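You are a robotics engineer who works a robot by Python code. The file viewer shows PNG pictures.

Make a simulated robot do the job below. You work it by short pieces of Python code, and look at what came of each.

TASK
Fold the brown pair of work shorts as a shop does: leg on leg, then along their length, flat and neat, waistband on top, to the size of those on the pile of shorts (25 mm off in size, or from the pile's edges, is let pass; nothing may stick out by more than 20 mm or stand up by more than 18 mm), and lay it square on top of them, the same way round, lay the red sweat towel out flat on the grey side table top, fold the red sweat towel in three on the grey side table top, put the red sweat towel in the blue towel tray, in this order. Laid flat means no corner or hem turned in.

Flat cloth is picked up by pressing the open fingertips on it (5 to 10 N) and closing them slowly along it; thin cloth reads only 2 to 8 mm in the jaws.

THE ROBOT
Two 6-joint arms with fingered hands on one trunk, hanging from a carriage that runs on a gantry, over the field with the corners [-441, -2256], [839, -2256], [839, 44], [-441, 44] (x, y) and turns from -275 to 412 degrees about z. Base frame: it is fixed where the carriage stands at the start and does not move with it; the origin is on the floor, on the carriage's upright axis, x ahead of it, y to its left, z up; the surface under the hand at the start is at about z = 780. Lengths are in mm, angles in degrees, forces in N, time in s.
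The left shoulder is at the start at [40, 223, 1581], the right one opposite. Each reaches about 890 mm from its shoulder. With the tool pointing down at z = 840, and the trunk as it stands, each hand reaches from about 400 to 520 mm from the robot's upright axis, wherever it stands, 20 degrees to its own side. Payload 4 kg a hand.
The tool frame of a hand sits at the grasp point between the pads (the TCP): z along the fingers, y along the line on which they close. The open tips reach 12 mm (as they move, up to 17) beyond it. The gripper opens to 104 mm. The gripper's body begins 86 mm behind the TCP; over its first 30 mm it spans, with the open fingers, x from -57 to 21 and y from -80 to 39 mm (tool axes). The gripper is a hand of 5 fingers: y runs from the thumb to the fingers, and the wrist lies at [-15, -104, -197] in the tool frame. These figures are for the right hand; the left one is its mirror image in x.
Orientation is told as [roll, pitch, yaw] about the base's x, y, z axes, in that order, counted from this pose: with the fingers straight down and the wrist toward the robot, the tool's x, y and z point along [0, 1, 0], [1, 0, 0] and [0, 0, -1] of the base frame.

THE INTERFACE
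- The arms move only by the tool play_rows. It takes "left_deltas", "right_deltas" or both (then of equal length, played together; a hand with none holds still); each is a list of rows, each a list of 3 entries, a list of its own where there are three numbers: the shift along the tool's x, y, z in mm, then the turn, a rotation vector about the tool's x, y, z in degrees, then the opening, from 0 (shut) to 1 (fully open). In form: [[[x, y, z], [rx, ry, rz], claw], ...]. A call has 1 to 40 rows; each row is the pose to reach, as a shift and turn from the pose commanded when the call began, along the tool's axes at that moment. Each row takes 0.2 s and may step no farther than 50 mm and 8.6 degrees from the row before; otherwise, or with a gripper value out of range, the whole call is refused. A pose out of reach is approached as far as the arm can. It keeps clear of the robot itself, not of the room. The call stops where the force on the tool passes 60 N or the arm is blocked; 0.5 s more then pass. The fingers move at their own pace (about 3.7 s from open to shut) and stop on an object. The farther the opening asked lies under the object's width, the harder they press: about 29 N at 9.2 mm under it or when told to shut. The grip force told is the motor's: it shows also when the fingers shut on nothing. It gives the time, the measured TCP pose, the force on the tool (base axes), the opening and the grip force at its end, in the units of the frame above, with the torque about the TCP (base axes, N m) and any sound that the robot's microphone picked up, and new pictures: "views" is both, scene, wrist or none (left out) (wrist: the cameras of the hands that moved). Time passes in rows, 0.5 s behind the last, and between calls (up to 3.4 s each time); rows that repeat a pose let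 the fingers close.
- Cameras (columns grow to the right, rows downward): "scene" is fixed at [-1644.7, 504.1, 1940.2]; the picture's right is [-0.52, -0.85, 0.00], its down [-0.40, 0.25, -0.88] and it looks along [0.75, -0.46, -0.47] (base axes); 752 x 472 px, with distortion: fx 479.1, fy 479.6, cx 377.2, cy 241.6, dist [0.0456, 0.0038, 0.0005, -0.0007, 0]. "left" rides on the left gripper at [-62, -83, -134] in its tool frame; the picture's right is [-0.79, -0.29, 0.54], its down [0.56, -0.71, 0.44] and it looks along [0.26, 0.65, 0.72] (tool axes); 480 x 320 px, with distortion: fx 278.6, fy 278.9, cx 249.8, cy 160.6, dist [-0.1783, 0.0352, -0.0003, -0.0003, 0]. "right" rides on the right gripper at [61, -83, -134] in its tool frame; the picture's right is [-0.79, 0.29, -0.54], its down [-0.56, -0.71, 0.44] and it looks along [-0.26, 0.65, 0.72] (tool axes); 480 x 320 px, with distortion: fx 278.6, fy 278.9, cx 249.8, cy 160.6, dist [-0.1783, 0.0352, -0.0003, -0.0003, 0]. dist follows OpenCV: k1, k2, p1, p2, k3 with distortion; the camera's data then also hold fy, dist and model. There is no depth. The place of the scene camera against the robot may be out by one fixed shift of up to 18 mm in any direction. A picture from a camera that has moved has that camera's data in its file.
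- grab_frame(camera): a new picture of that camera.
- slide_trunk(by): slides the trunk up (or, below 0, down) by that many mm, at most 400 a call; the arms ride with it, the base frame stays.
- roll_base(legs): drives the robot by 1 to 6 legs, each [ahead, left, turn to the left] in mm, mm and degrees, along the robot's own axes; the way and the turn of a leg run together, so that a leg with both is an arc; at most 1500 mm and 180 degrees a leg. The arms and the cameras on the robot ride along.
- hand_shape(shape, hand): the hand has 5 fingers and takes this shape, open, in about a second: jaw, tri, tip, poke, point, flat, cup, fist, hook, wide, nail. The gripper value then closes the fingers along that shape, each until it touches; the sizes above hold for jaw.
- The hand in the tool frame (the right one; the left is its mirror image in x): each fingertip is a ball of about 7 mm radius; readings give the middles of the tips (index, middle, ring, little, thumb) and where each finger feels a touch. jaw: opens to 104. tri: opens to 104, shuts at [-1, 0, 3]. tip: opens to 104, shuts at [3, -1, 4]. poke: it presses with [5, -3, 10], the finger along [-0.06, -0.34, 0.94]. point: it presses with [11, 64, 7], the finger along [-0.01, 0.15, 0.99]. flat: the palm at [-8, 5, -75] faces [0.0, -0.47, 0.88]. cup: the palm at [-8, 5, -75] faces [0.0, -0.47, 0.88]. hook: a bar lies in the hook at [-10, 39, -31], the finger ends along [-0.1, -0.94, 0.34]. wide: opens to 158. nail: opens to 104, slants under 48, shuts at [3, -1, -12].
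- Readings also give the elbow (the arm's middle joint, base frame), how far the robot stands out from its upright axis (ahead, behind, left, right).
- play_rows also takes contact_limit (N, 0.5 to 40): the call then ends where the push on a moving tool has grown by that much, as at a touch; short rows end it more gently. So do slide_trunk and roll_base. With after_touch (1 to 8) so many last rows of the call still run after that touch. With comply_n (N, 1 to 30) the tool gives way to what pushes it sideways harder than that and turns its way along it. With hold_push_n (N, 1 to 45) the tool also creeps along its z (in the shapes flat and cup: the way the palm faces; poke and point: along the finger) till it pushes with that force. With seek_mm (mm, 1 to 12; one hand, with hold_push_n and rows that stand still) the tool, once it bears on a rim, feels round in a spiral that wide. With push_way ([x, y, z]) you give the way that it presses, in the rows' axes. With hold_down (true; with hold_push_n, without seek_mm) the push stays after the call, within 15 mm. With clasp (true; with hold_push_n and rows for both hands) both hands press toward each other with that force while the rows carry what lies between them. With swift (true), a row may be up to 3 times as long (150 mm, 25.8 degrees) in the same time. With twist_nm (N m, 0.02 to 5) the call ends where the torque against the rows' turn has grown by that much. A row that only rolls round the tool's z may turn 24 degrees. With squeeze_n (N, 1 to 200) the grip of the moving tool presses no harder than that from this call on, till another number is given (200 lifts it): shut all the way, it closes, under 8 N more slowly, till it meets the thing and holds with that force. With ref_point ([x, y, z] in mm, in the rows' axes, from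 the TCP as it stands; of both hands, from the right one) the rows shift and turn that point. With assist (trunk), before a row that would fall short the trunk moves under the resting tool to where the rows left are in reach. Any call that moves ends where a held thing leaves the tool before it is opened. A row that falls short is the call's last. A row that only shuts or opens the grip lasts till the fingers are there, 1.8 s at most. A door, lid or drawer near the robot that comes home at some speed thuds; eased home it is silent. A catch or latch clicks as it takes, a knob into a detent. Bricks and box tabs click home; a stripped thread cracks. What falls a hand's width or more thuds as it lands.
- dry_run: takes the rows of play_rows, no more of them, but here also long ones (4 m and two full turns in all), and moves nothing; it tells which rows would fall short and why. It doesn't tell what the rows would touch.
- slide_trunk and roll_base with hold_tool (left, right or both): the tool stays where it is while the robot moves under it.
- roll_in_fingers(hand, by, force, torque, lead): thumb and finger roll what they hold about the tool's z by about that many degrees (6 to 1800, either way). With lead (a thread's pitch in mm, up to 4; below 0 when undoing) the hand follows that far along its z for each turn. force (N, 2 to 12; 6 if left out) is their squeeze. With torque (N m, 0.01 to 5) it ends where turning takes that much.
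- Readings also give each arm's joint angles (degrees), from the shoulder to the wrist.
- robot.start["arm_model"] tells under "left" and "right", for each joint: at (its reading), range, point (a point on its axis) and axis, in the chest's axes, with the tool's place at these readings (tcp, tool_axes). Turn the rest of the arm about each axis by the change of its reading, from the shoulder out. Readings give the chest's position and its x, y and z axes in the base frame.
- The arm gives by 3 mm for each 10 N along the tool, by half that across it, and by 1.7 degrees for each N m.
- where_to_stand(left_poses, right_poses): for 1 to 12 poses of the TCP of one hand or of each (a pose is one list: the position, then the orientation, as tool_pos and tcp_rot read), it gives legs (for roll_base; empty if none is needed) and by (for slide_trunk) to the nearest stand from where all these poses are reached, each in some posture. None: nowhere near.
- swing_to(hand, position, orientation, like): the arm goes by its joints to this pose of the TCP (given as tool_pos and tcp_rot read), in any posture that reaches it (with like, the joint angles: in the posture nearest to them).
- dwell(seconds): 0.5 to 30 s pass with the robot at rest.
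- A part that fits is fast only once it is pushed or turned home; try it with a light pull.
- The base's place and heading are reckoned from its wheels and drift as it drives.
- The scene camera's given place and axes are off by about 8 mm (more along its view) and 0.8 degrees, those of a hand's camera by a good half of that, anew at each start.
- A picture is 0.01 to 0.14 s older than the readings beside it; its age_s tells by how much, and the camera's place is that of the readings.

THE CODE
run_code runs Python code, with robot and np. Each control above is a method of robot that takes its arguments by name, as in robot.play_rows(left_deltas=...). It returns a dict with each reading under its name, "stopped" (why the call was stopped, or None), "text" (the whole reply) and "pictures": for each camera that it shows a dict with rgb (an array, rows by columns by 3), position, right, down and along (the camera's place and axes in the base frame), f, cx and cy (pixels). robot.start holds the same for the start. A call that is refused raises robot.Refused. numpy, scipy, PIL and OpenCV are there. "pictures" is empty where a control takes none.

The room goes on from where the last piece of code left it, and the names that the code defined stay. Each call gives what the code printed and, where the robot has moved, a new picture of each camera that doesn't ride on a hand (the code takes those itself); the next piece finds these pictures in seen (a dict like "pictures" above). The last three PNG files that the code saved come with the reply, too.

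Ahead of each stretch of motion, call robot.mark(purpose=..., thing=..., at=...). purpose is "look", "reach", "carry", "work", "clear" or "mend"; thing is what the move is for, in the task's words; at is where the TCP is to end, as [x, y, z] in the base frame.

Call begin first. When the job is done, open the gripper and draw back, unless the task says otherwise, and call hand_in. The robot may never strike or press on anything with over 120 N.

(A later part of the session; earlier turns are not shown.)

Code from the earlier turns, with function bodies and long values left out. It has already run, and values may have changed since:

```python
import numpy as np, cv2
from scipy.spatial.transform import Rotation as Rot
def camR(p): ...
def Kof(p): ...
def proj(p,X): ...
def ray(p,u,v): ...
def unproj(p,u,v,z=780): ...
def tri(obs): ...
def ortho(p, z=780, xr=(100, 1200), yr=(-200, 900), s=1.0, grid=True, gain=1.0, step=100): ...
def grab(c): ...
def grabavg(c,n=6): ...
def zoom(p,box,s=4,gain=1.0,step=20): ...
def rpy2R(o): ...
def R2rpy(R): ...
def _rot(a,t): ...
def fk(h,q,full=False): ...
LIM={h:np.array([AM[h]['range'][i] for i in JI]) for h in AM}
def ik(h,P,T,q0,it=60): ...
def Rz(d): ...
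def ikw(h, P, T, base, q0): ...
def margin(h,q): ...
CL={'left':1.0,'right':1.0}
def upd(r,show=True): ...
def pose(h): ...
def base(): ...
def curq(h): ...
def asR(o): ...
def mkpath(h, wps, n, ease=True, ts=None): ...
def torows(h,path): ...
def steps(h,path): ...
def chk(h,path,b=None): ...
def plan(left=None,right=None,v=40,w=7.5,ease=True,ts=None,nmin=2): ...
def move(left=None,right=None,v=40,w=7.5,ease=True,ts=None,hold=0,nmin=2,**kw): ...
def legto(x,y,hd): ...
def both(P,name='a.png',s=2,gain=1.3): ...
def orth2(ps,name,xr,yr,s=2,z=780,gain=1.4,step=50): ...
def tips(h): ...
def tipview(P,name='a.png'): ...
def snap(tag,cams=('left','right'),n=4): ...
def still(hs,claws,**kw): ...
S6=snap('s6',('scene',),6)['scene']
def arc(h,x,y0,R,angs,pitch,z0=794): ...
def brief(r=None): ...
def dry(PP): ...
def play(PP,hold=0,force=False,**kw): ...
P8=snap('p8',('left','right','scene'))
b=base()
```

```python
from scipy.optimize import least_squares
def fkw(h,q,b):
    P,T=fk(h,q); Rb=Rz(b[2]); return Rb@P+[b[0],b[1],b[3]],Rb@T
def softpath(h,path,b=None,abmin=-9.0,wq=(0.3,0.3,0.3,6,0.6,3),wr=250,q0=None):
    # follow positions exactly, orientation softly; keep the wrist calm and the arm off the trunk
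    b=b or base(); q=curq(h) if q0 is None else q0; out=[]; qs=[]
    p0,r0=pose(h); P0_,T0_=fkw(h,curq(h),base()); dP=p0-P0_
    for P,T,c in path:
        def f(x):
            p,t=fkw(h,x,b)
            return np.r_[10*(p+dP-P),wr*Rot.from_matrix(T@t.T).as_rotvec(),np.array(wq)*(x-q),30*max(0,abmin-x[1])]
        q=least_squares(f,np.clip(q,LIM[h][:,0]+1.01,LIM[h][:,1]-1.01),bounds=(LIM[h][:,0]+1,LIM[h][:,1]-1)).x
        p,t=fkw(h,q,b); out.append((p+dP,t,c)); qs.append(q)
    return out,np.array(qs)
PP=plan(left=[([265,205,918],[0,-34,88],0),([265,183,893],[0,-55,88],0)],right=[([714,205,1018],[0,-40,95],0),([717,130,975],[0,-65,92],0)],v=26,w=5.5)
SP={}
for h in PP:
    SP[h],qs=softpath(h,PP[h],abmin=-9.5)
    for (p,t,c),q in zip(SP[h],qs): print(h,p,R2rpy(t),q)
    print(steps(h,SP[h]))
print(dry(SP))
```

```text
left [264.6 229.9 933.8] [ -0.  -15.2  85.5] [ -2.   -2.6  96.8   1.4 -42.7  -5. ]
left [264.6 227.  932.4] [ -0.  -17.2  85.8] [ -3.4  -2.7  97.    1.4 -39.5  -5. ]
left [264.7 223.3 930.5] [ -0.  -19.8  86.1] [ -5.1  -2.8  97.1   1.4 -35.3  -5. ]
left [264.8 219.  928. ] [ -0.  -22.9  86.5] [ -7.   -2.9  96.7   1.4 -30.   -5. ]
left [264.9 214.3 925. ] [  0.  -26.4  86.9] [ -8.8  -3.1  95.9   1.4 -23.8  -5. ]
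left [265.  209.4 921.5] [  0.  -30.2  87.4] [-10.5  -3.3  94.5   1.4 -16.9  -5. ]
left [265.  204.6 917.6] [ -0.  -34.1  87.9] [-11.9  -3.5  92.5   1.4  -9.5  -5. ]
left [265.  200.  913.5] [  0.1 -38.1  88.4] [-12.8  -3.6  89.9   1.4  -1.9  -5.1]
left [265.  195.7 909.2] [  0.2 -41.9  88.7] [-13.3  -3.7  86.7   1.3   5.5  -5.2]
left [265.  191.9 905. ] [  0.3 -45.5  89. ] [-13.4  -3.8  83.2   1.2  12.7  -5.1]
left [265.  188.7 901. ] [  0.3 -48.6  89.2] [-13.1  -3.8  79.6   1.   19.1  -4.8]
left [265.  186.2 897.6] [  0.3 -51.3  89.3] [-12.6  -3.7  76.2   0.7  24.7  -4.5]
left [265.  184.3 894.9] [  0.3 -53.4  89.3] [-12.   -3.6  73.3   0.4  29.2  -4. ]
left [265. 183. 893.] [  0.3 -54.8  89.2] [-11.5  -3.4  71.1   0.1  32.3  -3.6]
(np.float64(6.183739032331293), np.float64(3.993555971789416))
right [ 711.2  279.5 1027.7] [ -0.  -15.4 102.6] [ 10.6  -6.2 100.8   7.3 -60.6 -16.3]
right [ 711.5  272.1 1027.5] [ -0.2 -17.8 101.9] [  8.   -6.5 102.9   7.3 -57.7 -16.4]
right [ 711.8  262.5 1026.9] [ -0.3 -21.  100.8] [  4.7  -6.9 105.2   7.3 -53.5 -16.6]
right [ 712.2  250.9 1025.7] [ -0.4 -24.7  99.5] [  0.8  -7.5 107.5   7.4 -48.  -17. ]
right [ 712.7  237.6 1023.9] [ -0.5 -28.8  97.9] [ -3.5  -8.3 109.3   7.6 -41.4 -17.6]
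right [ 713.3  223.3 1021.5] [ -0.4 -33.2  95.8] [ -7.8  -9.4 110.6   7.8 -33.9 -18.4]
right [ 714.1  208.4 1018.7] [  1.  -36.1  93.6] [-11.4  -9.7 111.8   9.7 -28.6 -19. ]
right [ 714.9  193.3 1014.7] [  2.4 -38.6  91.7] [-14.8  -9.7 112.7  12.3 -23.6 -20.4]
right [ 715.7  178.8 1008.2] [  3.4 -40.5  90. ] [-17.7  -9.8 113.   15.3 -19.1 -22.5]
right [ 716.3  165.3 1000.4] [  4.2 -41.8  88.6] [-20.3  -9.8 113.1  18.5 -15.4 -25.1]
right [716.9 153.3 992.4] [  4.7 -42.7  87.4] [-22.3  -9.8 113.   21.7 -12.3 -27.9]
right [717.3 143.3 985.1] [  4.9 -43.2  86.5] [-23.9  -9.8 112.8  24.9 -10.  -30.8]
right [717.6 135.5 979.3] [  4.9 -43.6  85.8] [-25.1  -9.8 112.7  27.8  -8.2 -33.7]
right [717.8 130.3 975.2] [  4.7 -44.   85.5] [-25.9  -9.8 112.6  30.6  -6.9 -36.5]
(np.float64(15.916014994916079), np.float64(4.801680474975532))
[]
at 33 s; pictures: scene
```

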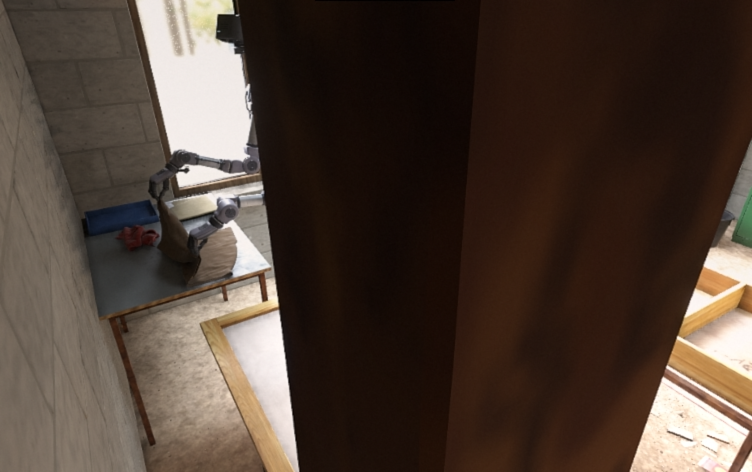

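```python
for b in[(470,-400,88.6,1450),(455,-420,88.6,1450),(455,-380,88.6,1450)]:
  print(b)
  for h in PP:
    q0,e=ikw(h,*pose(h),b,curq(h))
    sp,qs=softpath(h,PP[h],b=b,abmin=-9.5,q0=q0)
    print(h,'start',q0,e)
    for i in(4,7,9,11,13): print('   ',sp[i][0],R2rpy(sp[i][1]),qs[i])
```

```text
(470, -400, 88.6, 1450)
left start [ 16.9  -5.1  73.6  -2.6 -39.7  -2.8] 0.0055373261037961466
    [264.9 214.3 925. ] [ -0.3 -26.4  86.5] [  8.8  -5.5  75.9  -2.9 -21.4  -2.6]
    [265.  200.  913.5] [ -0.4 -38.2  87.1] [ 4.6 -5.4 71.3 -3.  -0.8 -2.3]
    [265.  191.9 905. ] [ -0.2 -45.6  87.1] [ 4.1 -5.1 64.8 -2.8 13.6 -2.4]
    [265.  186.2 897.6] [ -0.1 -51.4  87.1] [ 5.1 -4.8 57.4 -2.4 25.8 -2.6]
    [265. 183. 893.] [ -0.1 -54.8  87.2] [ 6.5 -4.7 51.7 -1.9 33.6 -2.9]
right start [ 30.2  -0.9  73.   12.9 -54.1 -17.2] 0.019469358079928188
    [ 712.7  237.6 1023.9] [ -0.5 -29.2  98.7] [ 13.5  -1.6  89.1  12.9 -37.6 -16. ]
    [ 714.5  193.2 1014.7] [ -0. -43.  93.] [  1.3  -3.6  93.9  13.1 -15.9 -16.9]
    [ 715.6  165.1 1000.4] [  0.2 -50.5  88.4] [ -4.1  -5.6  92.1  13.2  -0.5 -18.7]
    [716.5 143.1 985. ] [  1.  -56.3  83.8] [ -6.8  -7.3  87.5  12.   13.4 -18.6]
    [717.1 130.  975. ] [  1.8 -61.2  81.3] [ -7.3  -7.7  81.5   8.9  24.9 -15.5]
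(455, -420, 88.6, 1450)
left start [ 20.7  -6.5  67.6  -5.  -37.5  -1.2] 0.04432153802061834
    [264.9 214.3 925. ] [ -0.4 -26.4  86.2] [ 12.5  -6.8  70.5  -5.4 -19.8  -1. ]
    [265.  200.  913.5] [ -0.7 -38.1  86.5] [ 8.4 -6.4 66.2 -5.4  0.4 -0.6]
    [265.  191.9 905. ] [ -0.6 -45.5  86.2] [ 7.9 -5.9 59.6 -5.  14.7 -0.8]
    [265.  186.1 897.6] [ -0.4 -51.2  86. ] [ 9.1 -5.6 51.9 -4.2 27.  -1.6]
    [265. 183. 893.] [ -0.3 -54.7  86.1] [10.8 -5.4 45.8 -3.2 35.  -2.5]
right start [ 34.3   0.8  66.3  15.5 -51.7 -18.7] 0.0005604234934011652
    [ 712.7  237.6 1023.9] [ -0.6 -29.2  98.8] [ 17.    0.6  84.4  15.6 -36.4 -16.8]
    [ 714.5  193.2 1014.7] [ -0.1 -43.1  93.2] [  4.7  -1.1  90.1  15.9 -15.4 -17.2]
    [ 715.6  165.1 1000.4] [  0.1 -50.6  88.7] [ -0.8  -3.   88.8  15.9  -0.4 -18.9]
    [716.5 143.  985.1] [  0.9 -56.1  84.1] [ -3.6  -4.8  84.8  14.9  12.6 -19.1]
    [717.  130.  975.1] [  1.8 -60.5  81.2] [ -4.2  -5.6  79.7  12.2  23.  -16.6]
(455, -380, 88.6, 1450)
left start [ 13.4  -7.4  78.1  -5.1 -40.7  -2.6] 0.0015471845406157087
    [264.9 214.3 925. ] [ -0.3 -26.4  86.4] [  5.4  -7.8  79.7  -5.4 -21.9  -2.4]
    [265.  200.  913.5] [ -0.4 -38.1  86.9] [ 1.2 -7.4 74.8 -5.4 -1.1 -1.9]
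    [265.  191.9 905. ] [ -0.3 -45.5  86.7] [ 0.6 -6.9 68.5 -5.1 13.3 -1.9]
    [265.  186.1 897.6] [ -0.2 -51.3  86.5] [ 1.5 -6.4 61.4 -4.5 25.3 -2.3]
    [265. 183. 893.] [ -0.2 -54.8  86.6] [ 2.7 -6.2 56.  -3.7 32.9 -2.9]
right start [ 26.6   1.1  78.8  14.8 -56.3 -17.1] 0.0025670885297642307
    [ 712.7  237.6 1023.9] [ -0.6 -29.2  98.7] [ 10.2   0.8  93.4  14.9 -38.6 -15.6]
    [ 714.5  193.2 1014.7] [ -0. -43.  93.] [ -2.   -1.1  97.6  15.1 -16.2 -16.4]
    [ 715.6  165.1 1000.4] [  0.3 -50.4  88.3] [ -7.4  -3.4  95.6  15.2  -0.9 -18.4]
    [716.5 143.  985.1] [  1.1 -55.8  83.5] [-10.1  -5.3  91.2  14.1  12.4 -18.6]
    [717.1 130.  975.1] [  2.  -60.5  80.7] [-10.6  -6.1  85.6  11.   23.5 -15.8]
at 33 s; pictures: none, as the robot has not moved
```

```python
r=upd(robot.roll_base(legs=[legto(462,-385,88.6)],hold_tool='both'))
def soft(PP,**kw):
    SP={}
    for h in PP:
        SP[h],qs=softpath(h,PP[h],**kw); print(h,'end',SP[h][-1][0],R2rpy(SP[h][-1][1]),qs[-1],'minab',qs[:,1].min().round(1),np.round(steps(h,SP[h]),1))
    return SP
PP=plan(left=[([265,205,918],[0,-34,88],0),([265,183,893],[0,-55,88],0)],right=[([714,205,1018],[0,-40,95],0),([717,130,975],[0,-65,85],0)],v=26,w=5.5)
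r=play(soft(PP))
P9=snap('p9',('left','right','scene')); both(P9)
zoom(P9['scene'],(70,130,290,330),5,1.4,0).save('c.png')
```

```text
t 35.6 stopped None base [463.5, -383.4, 88.3] chest [462.4, -383.5, 1450.3]
  left [264.9, 233.4, 934.5] [-0.1, -13.9, 85.4] F [0.4, 0.4, -0.4] w 1.6 g 28.7 q [14.2, -6.4, 0.0, 77.1, -4.0, -40.4, -2.8]
  right [711.3, 286.2, 1027.8] [0.1, -13.8, 103.1] F [-0.6, -0.3, -0.8] w 3.6 g 28.4 q [27.5, 0.1, 0.0, 77.4, 13.7, -55.7, -17.1]
left end [265. 183. 893.] [ -0.2 -54.8  86.7] [ 3.4 -5.5 55.4 -2.9 32.9 -3. ] minab -6.8 [6.3 4. ]
right end [717. 130. 975.] [  1.  -62.8  79.7] [ -9.4  -7.5  82.9  11.1  27.6 -17.9] minab -7.5 [15.8  5.2]
Traceback (most recent call last):
  File "code21", line 9, in <module>
    r=play(soft(PP))
  File "code16", line 7, in play
    if bad and not force: raise Exception(str(bad)+str({h:chk(h,PP[h]) for h in PP}))
                          ^^^^^^^^^^^^^^^^^^^^^^^^^^^^^^^^^^^^^^^^^^^^^^^^^^^^^^^^^^^
Exception: ["left hand would fall short: row 10, 11, 12, 13, 14 (row 10: the arm can't take that pose from this posture; short by 4.0 mm and 2.0 degrees; another posture of the arm reaches the last pose; with assist the robot looks for a place from which the rows are in reach)"]{'left': (17, np.float64(0.2)), 'right': (15, np.float64(0.2))}
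at 36 s; pictures: scene
```

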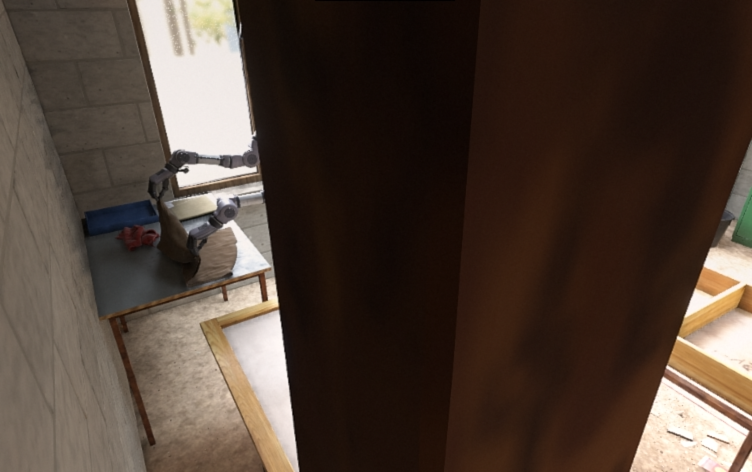

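```python
ok=None
for w,yl in[(7,88),(6.2,88),(7.8,88),(7,86),(7,90),(5,88),(6,85)]:
    PP=plan(left=[([265,205,918],[0,-34,yl],0),([265,183,893],[0,-55,yl],0)],right=[([714,205,1018],[0,-40,95],0),([717,130,975],[0,-65,85],0)],v=32,w=w)
    SP=soft(PP); bad=dry(SP); print(w,yl,len(SP['left']),[x[:60] for x in bad])
    if not bad: ok=SP; break
if ok:
    r=play(ok)
    P9=snap('p9',('left','right','scene')); both(P9)
    zoom(P9['scene'],(70,130,290,330),5,1.4,0).save('c.png')
```

```text
left end [265. 183. 893.] [ -0.2 -54.8  86.6] [ 3.4 -5.5 55.4 -3.  32.8 -2.8] minab -6.8 [8.  5.1]
right end [717. 130. 975.] [  1.1 -62.6  79.5] [ -9.5  -7.6  83.1  11.4  27.3 -18.1] minab -7.6 [20.1  6.6]
7 88 11 ['left hand would fall short: row 9, 10, 11 (row 9: the arm ca']
left end [265. 183. 893.] [ -0.2 -54.8  86.6] [ 3.4 -5.5 55.4 -3.  32.9 -2.9] minab -6.8 [7.3 4.6]
right end [717. 130. 975.] [  1.1 -62.7  79.6] [ -9.5  -7.6  83.1  11.3  27.4 -18.1] minab -7.6 [18.4  6.1]
6.2 88 12 ['left hand would fall short: row 9, 10, 11, 12 (row 9: the ar']
left end [265. 183. 893.] [ -0.2 -54.7  86.6] [ 3.4 -5.5 55.4 -3.1 32.8 -2.8] minab -6.8 [8.7 5.5]
right end [717. 130. 975.] [  1.2 -62.5  79.5] [ -9.5  -7.6  83.2  11.5  27.2 -18.2] minab -7.6 [22.   7.2]
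7.8 88 10 ['left hand would fall short: row 8, 9, 10 (row 8: the arm can']
left end [265. 183. 893.] [  0.1 -54.8  86. ] [ 3.5 -5.3 55.1 -3.8 33.1 -2.1] minab -6.8 [7.9 5.1]
right end [717. 130. 975.] [  1.1 -62.6  79.5] [ -9.5  -7.6  83.1  11.4  27.3 -18.1] minab -7.6 [20.1  6.6]
7 86 11 ['left hand would fall short: row 9, 10, 11 (row 9: the arm ca']
left end [265. 183. 893.] [ -0.4 -54.8  87.3] [ 3.4 -5.7 55.6 -2.2 32.7 -3.5] minab -6.8 [8. 5.]
right end [717. 130. 975.] [  1.1 -62.6  79.5] [ -9.5  -7.6  83.1  11.4  27.3 -18.1] minab -7.6 [20.1  6.6]
7 90 11 ['left hand would fall short: row 9, 10, 11 (row 9: the arm ca']
left end [265. 183. 893.] [ -0.2 -54.8  86.7] [ 3.4 -5.6 55.4 -2.9 32.9 -3. ] minab -6.8 [5.8 3.7]
right end [717. 130. 975.] [  1.  -62.8  79.8] [ -9.4  -7.5  82.8  11.   27.7 -17.7] minab -7.5 [14.8  4.9]
5 88 15 ['left hand would fall short: row 11, 12, 13, 14, 15 (row 11: ']
left end [265. 183. 893.] [  0.2 -54.9  85.6] [ 3.5 -5.2 54.9 -4.3 33.4 -1.7] minab -6.8 [6.7 4.3]
right end [717. 130. 975.] [  1.  -62.7  79.7] [ -9.5  -7.5  83.   11.2  27.5 -17.9] minab -7.5 [17.   5.6]
6 85 13 ['left hand would fall short: row 9, 10, 11, 12, 13 (row 9: th']
at 36 s; pictures: scene
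```

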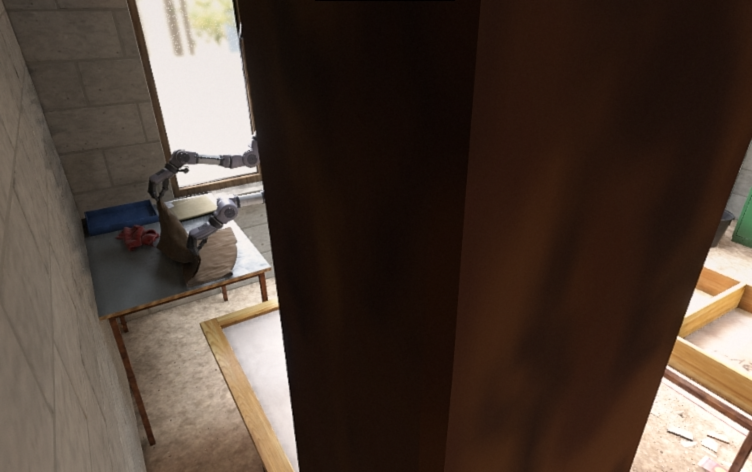

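```python
PP=plan(left=[([265,205,918],[0,-34,88],0),([265,183,893],[0,-55,88],0)],right=[([714,205,1018],[0,-40,95],0),([717,130,975],[0,-65,85],0)],v=32,w=6.2)
SP=soft(PP)
def bias(path,dy,dr=0):
    n=len(path); return [(p,Rz(dy*min(1,(i+1)/4))@t,c) for i,(p,t,c) in enumerate(path)]
for dy in(-4,-3,-2,-1.5,-1,-.5,0,.5,1,1.5,2,3,4):
    print(dy,[x[:70] for x in dry({'left':bias(SP['left'],dy),'right':SP['right']})])
```

```text
left end [265. 183. 893.] [ -0.2 -54.8  86.6] [ 3.4 -5.5 55.4 -3.  32.9 -2.9] minab -6.8 [7.3 4.6]
right end [717. 130. 975.] [  1.1 -62.7  79.6] [ -9.5  -7.6  83.1  11.3  27.4 -18.1] minab -7.6 [18.4  6.1]
-4 ["left hand would fall short: row 9, 10, 11, 12 (row 9: the arm can't ta"]
-3 ["left hand would fall short: row 9, 10, 11, 12 (row 9: the arm can't ta"]
-2 ["left hand would fall short: row 9, 10, 11, 12 (row 9: the arm can't ta"]
-1.5 ["left hand would fall short: row 9, 10, 11, 12 (row 9: the arm can't ta"]
-1 ["left hand would fall short: row 9, 10, 11, 12 (row 9: the arm can't ta"]
-0.5 ["left hand would fall short: row 9, 10, 11, 12 (row 9: the arm can't ta"]
0 ["left hand would fall short: row 9, 10, 11, 12 (row 9: the arm can't ta"]
0.5 []
1 ["left hand would fall short: row 7 (row 7: the arm can't take that pose"]
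1.5 ["left hand would fall short: row 7, 8, 9, 10 (row 7: the arm can't take"]
2 ['left hand would fall short: row 7, 8, 9, 10, 11, 12 (row 7: the arm ca']
3 ['left hand would fall short: row 7, 8, 9, 10, 11, 12 (row 7: the arm ca']
4 ['left hand would fall short: row 6, 7, 8, 9, 10, 11, 12 (row 6: the arm']
at 36 s; pictures: scene
```

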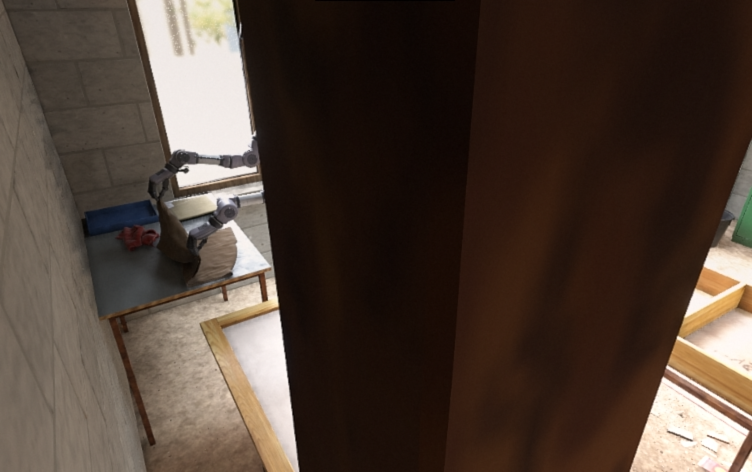

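```python
r=play({'left':bias(SP['left'],0.5),'right':SP['right']})
P9=snap('p9',('left','right','scene')); both(P9)
zoom(P9['scene'],(70,130,290,330),5,1.4,0).save('c.png')
```

```text
t 39.4 stopped None base [463.4, -383.5, 88.3] chest [462.4, -383.5, 1450.3]
  left [265.3, 182.9, 893.5] [-0.4, -54.9, 87.1] F [0.4, 1.5, 0.3] w 1.6 g 29.0 q [3.4, -5.5, 0.0, 55.3, -3.0, 33.1, -2.8]
  right [717.2, 129.9, 975.4] [1.4, -62.7, 79.4] F [-0.4, -0.5, -0.6] w 3.6 g 29.0 q [-9.5, -7.8, 0.0, 83.0, 11.6, 27.6, -18.4]
at 40 s; pictures: scene, a.png, c.png
```

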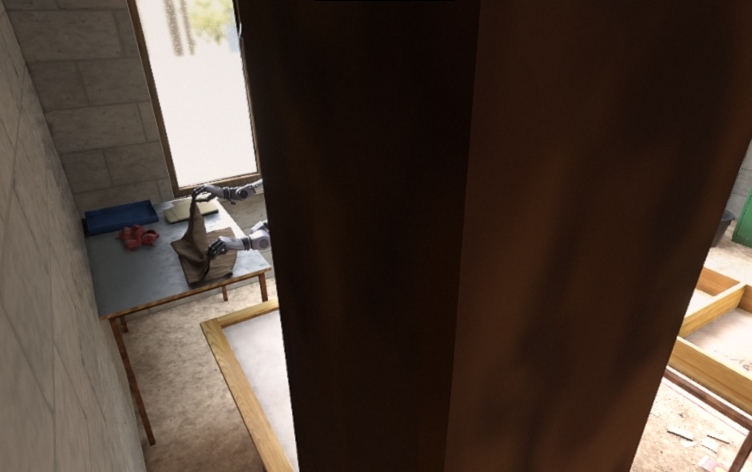

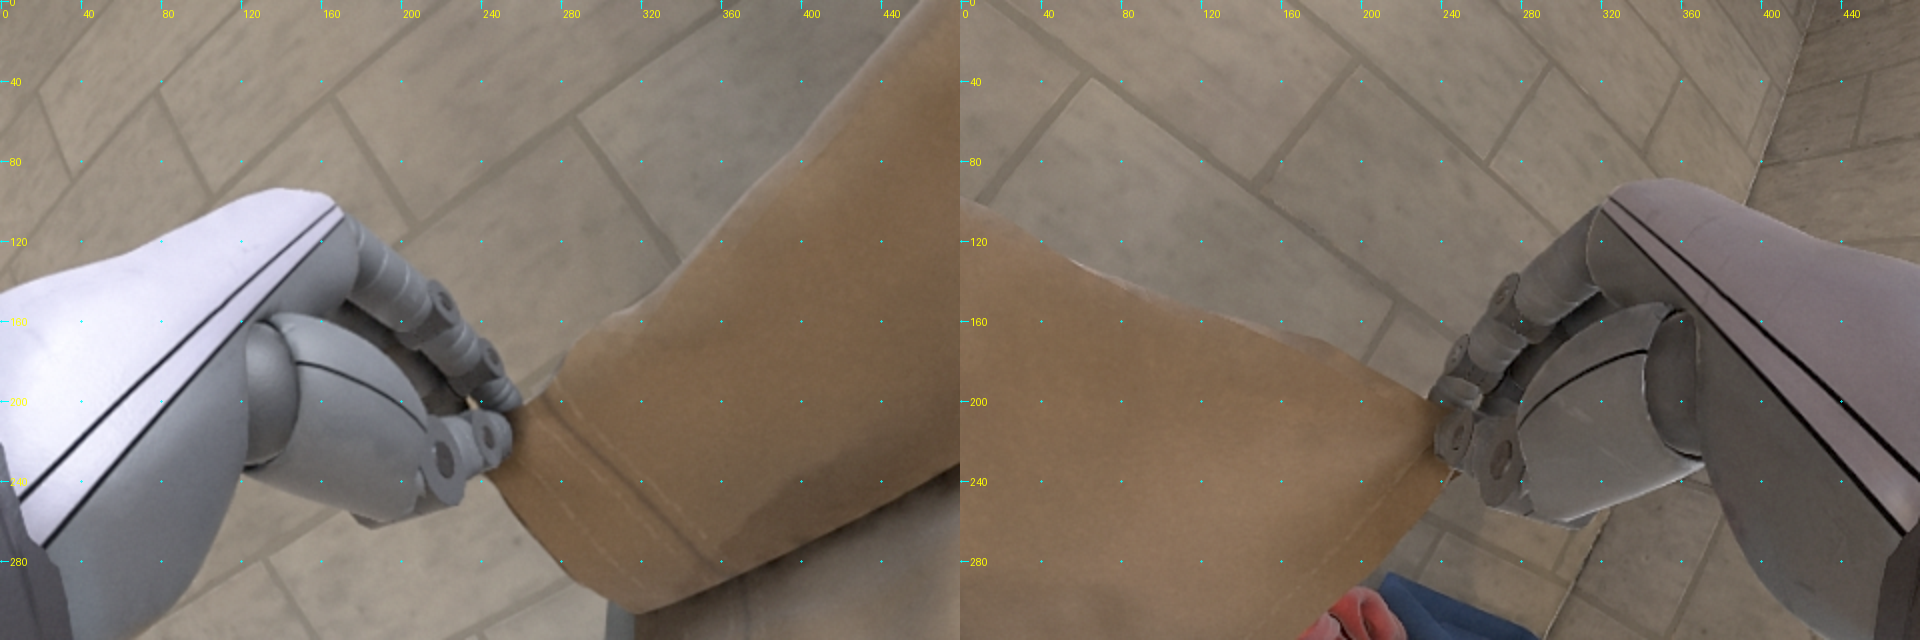

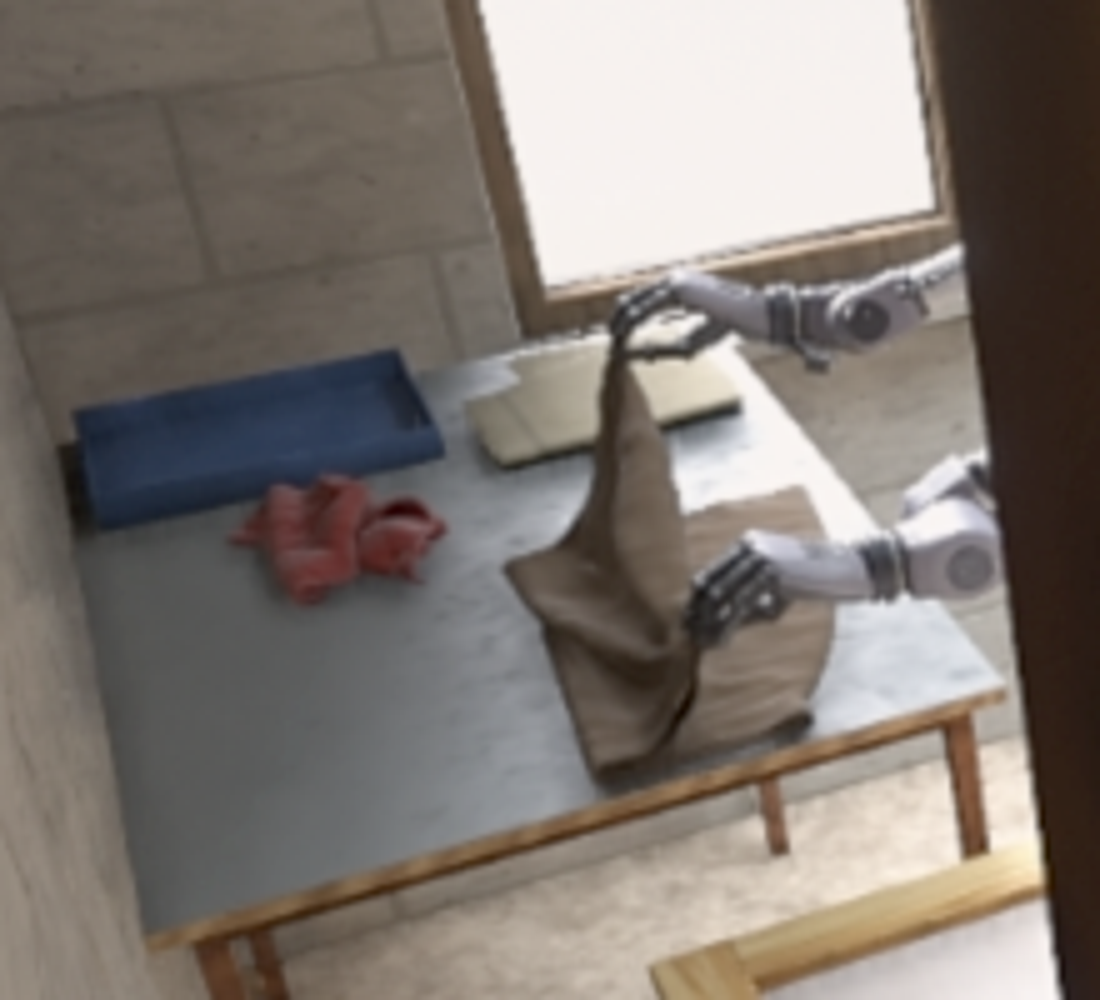

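```python
S9=snap('s9',('scene',),12)['scene']
def enh(p,box,s,lo=20,hi=190,step=10):
    q=dict(p); q['rgb']=np.clip((p['rgb'].astype(float)-lo)/(hi-lo)*255,0,255).astype(np.uint8); return zoom(q,box,s,1.3,step)
enh(S9,(160,185,250,295),10).save('a.png')
enh(P8['scene'],(140,185,250,295),10).save('b.png')
for u,v in[(171,244),(179,255),(189,284),(232,274),(231,228)]: print(unproj(S9,u,v,785)-[40,-22,0])
```

```text
[685.5 290.7 785. ]
[548.  280.8 785. ]
[258.6 298.8 785. ]
[242.3 116.2 785. ]
[709.2 -17.5 785. ]
at 40 s; pictures: a.png, b.png
```

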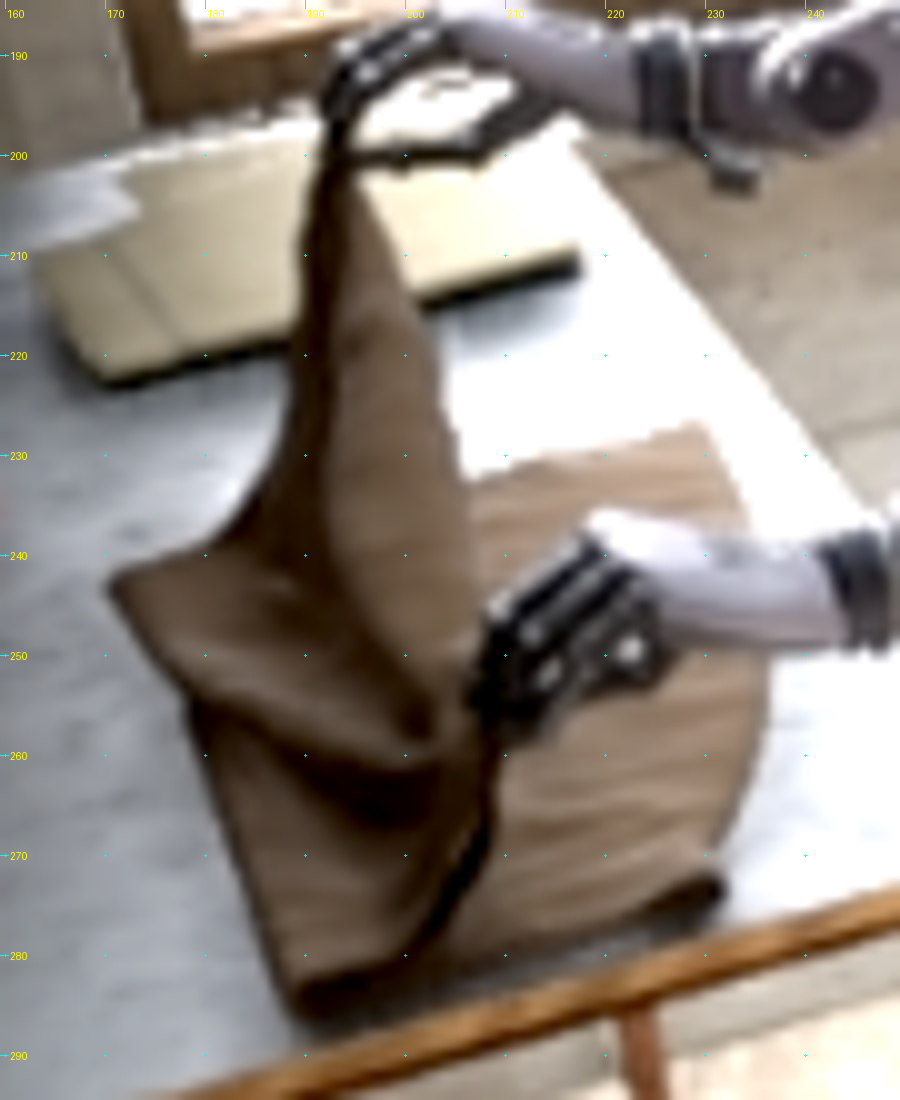

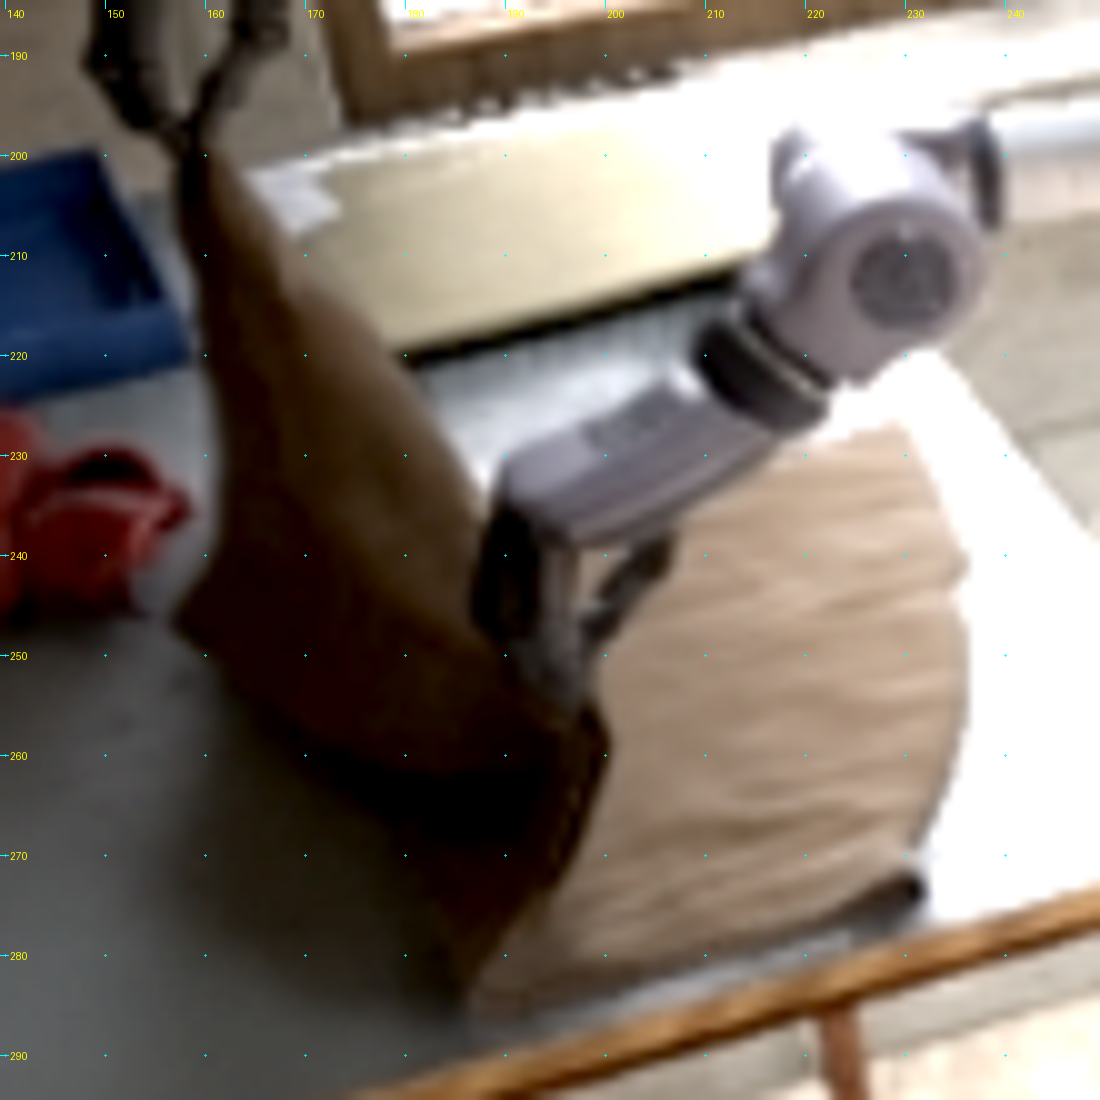

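```python
robot.mark(purpose='work',thing='brown pair of work shorts',at=[719,-2,826])
PP=plan(left=[([265,150,872],[0,-52,87],0),([264,122,826],[0,-45,87],0)],right=[([718,50,915],[0,-58,85],0),([719,-2,826],[0,-48,88],0)],v=24,w=6)
r=play(soft(PP))
P10=snap('p10',('left','right','scene'),6); both(P10)
enh(P10['scene'],(160,200,270,300),10).save('c.png')
```

```text
left end [264. 122. 826.] [ -0.1 -45.   86.6] [-1.7 -5.5 54.2 -2.3 29.4 -3.6] minab -5.8 [10.2  1.4]
right end [719.  -2. 826.] [ -1.  -47.5  86. ] [-18.1  -4.   67.1   3.9  35.8  -7.4] minab -7.8 [22.1  2.2]
t 42.7 stopped None base [463.4, -383.5, 88.3] chest [462.4, -383.4, 1450.3]
  left [264.0, 122.1, 825.9] [0.4, -45.2, 86.5] F [1.1, 1.1, 0.3] w 1.6 g 28.8 q [-1.6, -5.5, 0.0, 53.8, -2.4, 29.8, -3.9]
  right [719.0, -1.6, 826.2] [-1.5, -47.6, 86.2] F [-1.3, 0.4, -0.4] w 3.6 g 28.9 q [-18.2, -4.3, 0.0, 67.4, 4.6, 35.6, -8.6]
at 43 s; pictures: scene, a.png, c.png
```

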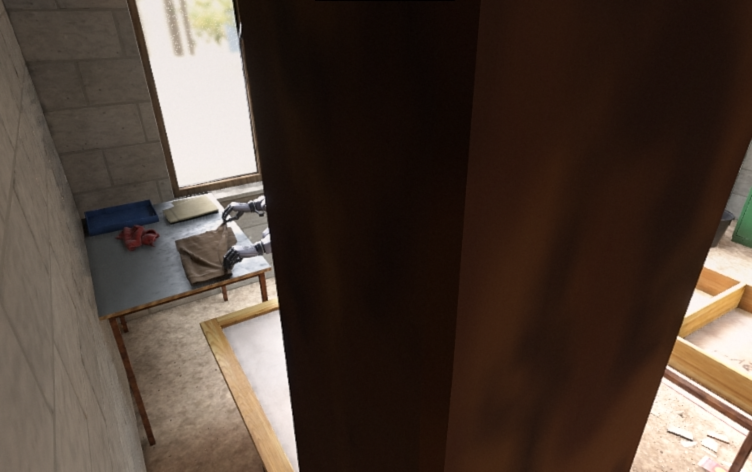

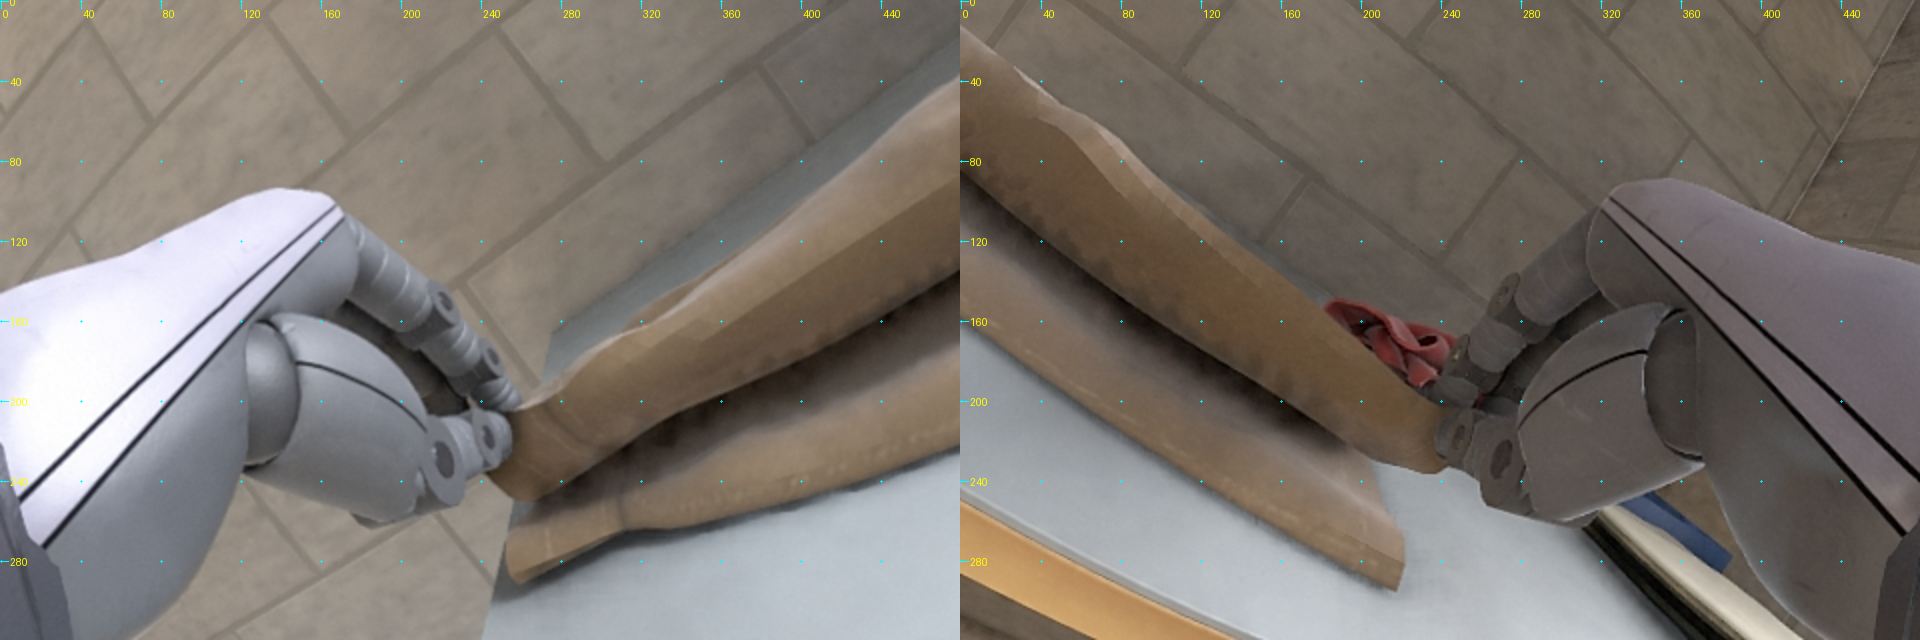

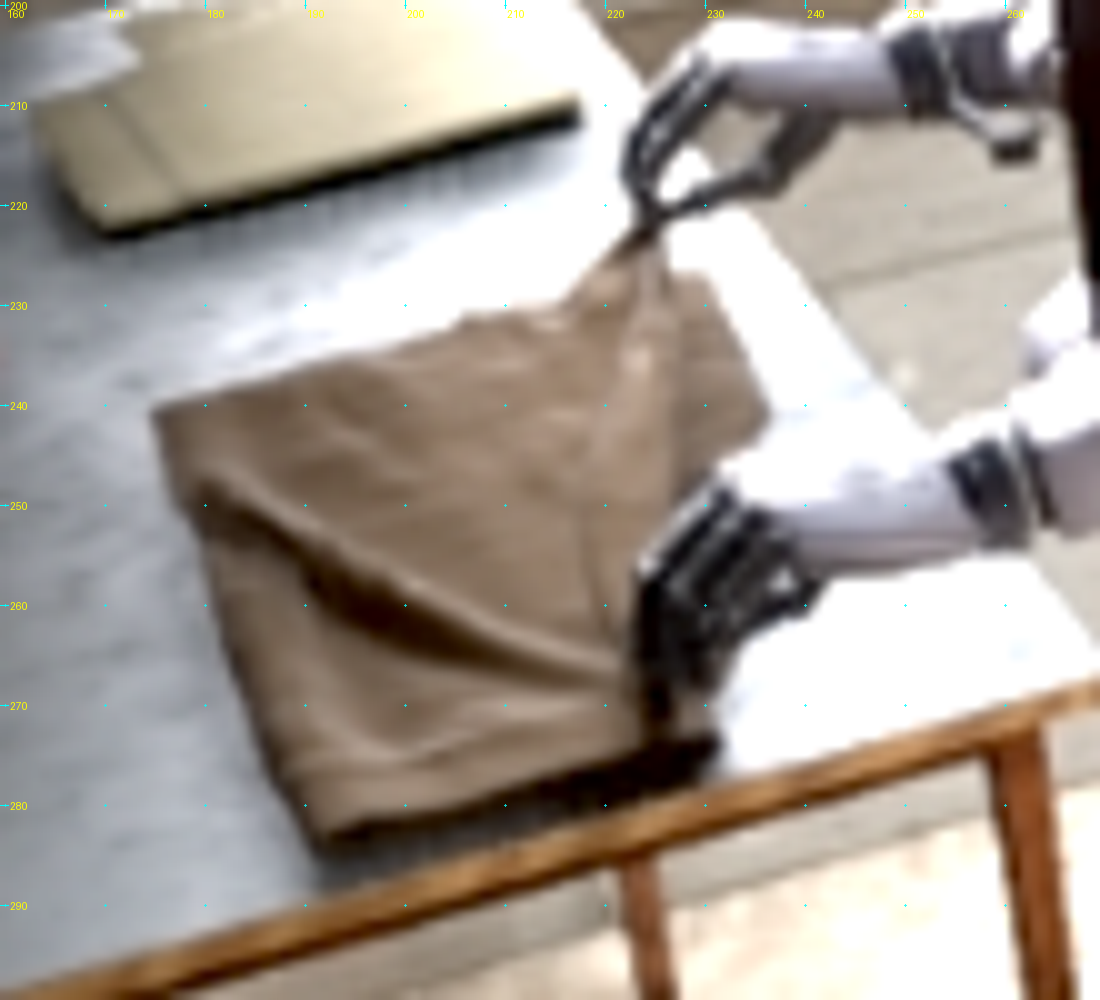

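```python
print('R hem corner bottom',unproj(P10['right'],218,294,781),unproj(P10['right'],221,281,787))
print('L waist corner',unproj(P10['left'],258,290,783),unproj(P10['left'],312,264,781))
print('table edge',unproj(P10['right'],0,243),unproj(P10['right'],150,318),unproj(P10['left'],241,318),unproj(P10['left'],276,166))
orth2([S6,P10['scene']],'a.png',(200,850),(-120,400),s=1.6,gain=1.0,step=100,z=785)
orth2([P10['left'],P10['right']],'b.png',(200,800),(-100,350),s=1.6,gain=1.3,step=50,z=783)
```

```text
R hem corner bottom [726.5 -16.6 781. ] [725.3 -12.1 787. ]
L waist corner [242.1 121.3 783. ] [281.8 119.6 781. ]
table edge [623.1 -57.6 780. ] [684.7 -56.7 780. ] [229.2 105.  780. ] [225.6 646.8 780. ]
at 43 s; pictures: a.png, b.png
```

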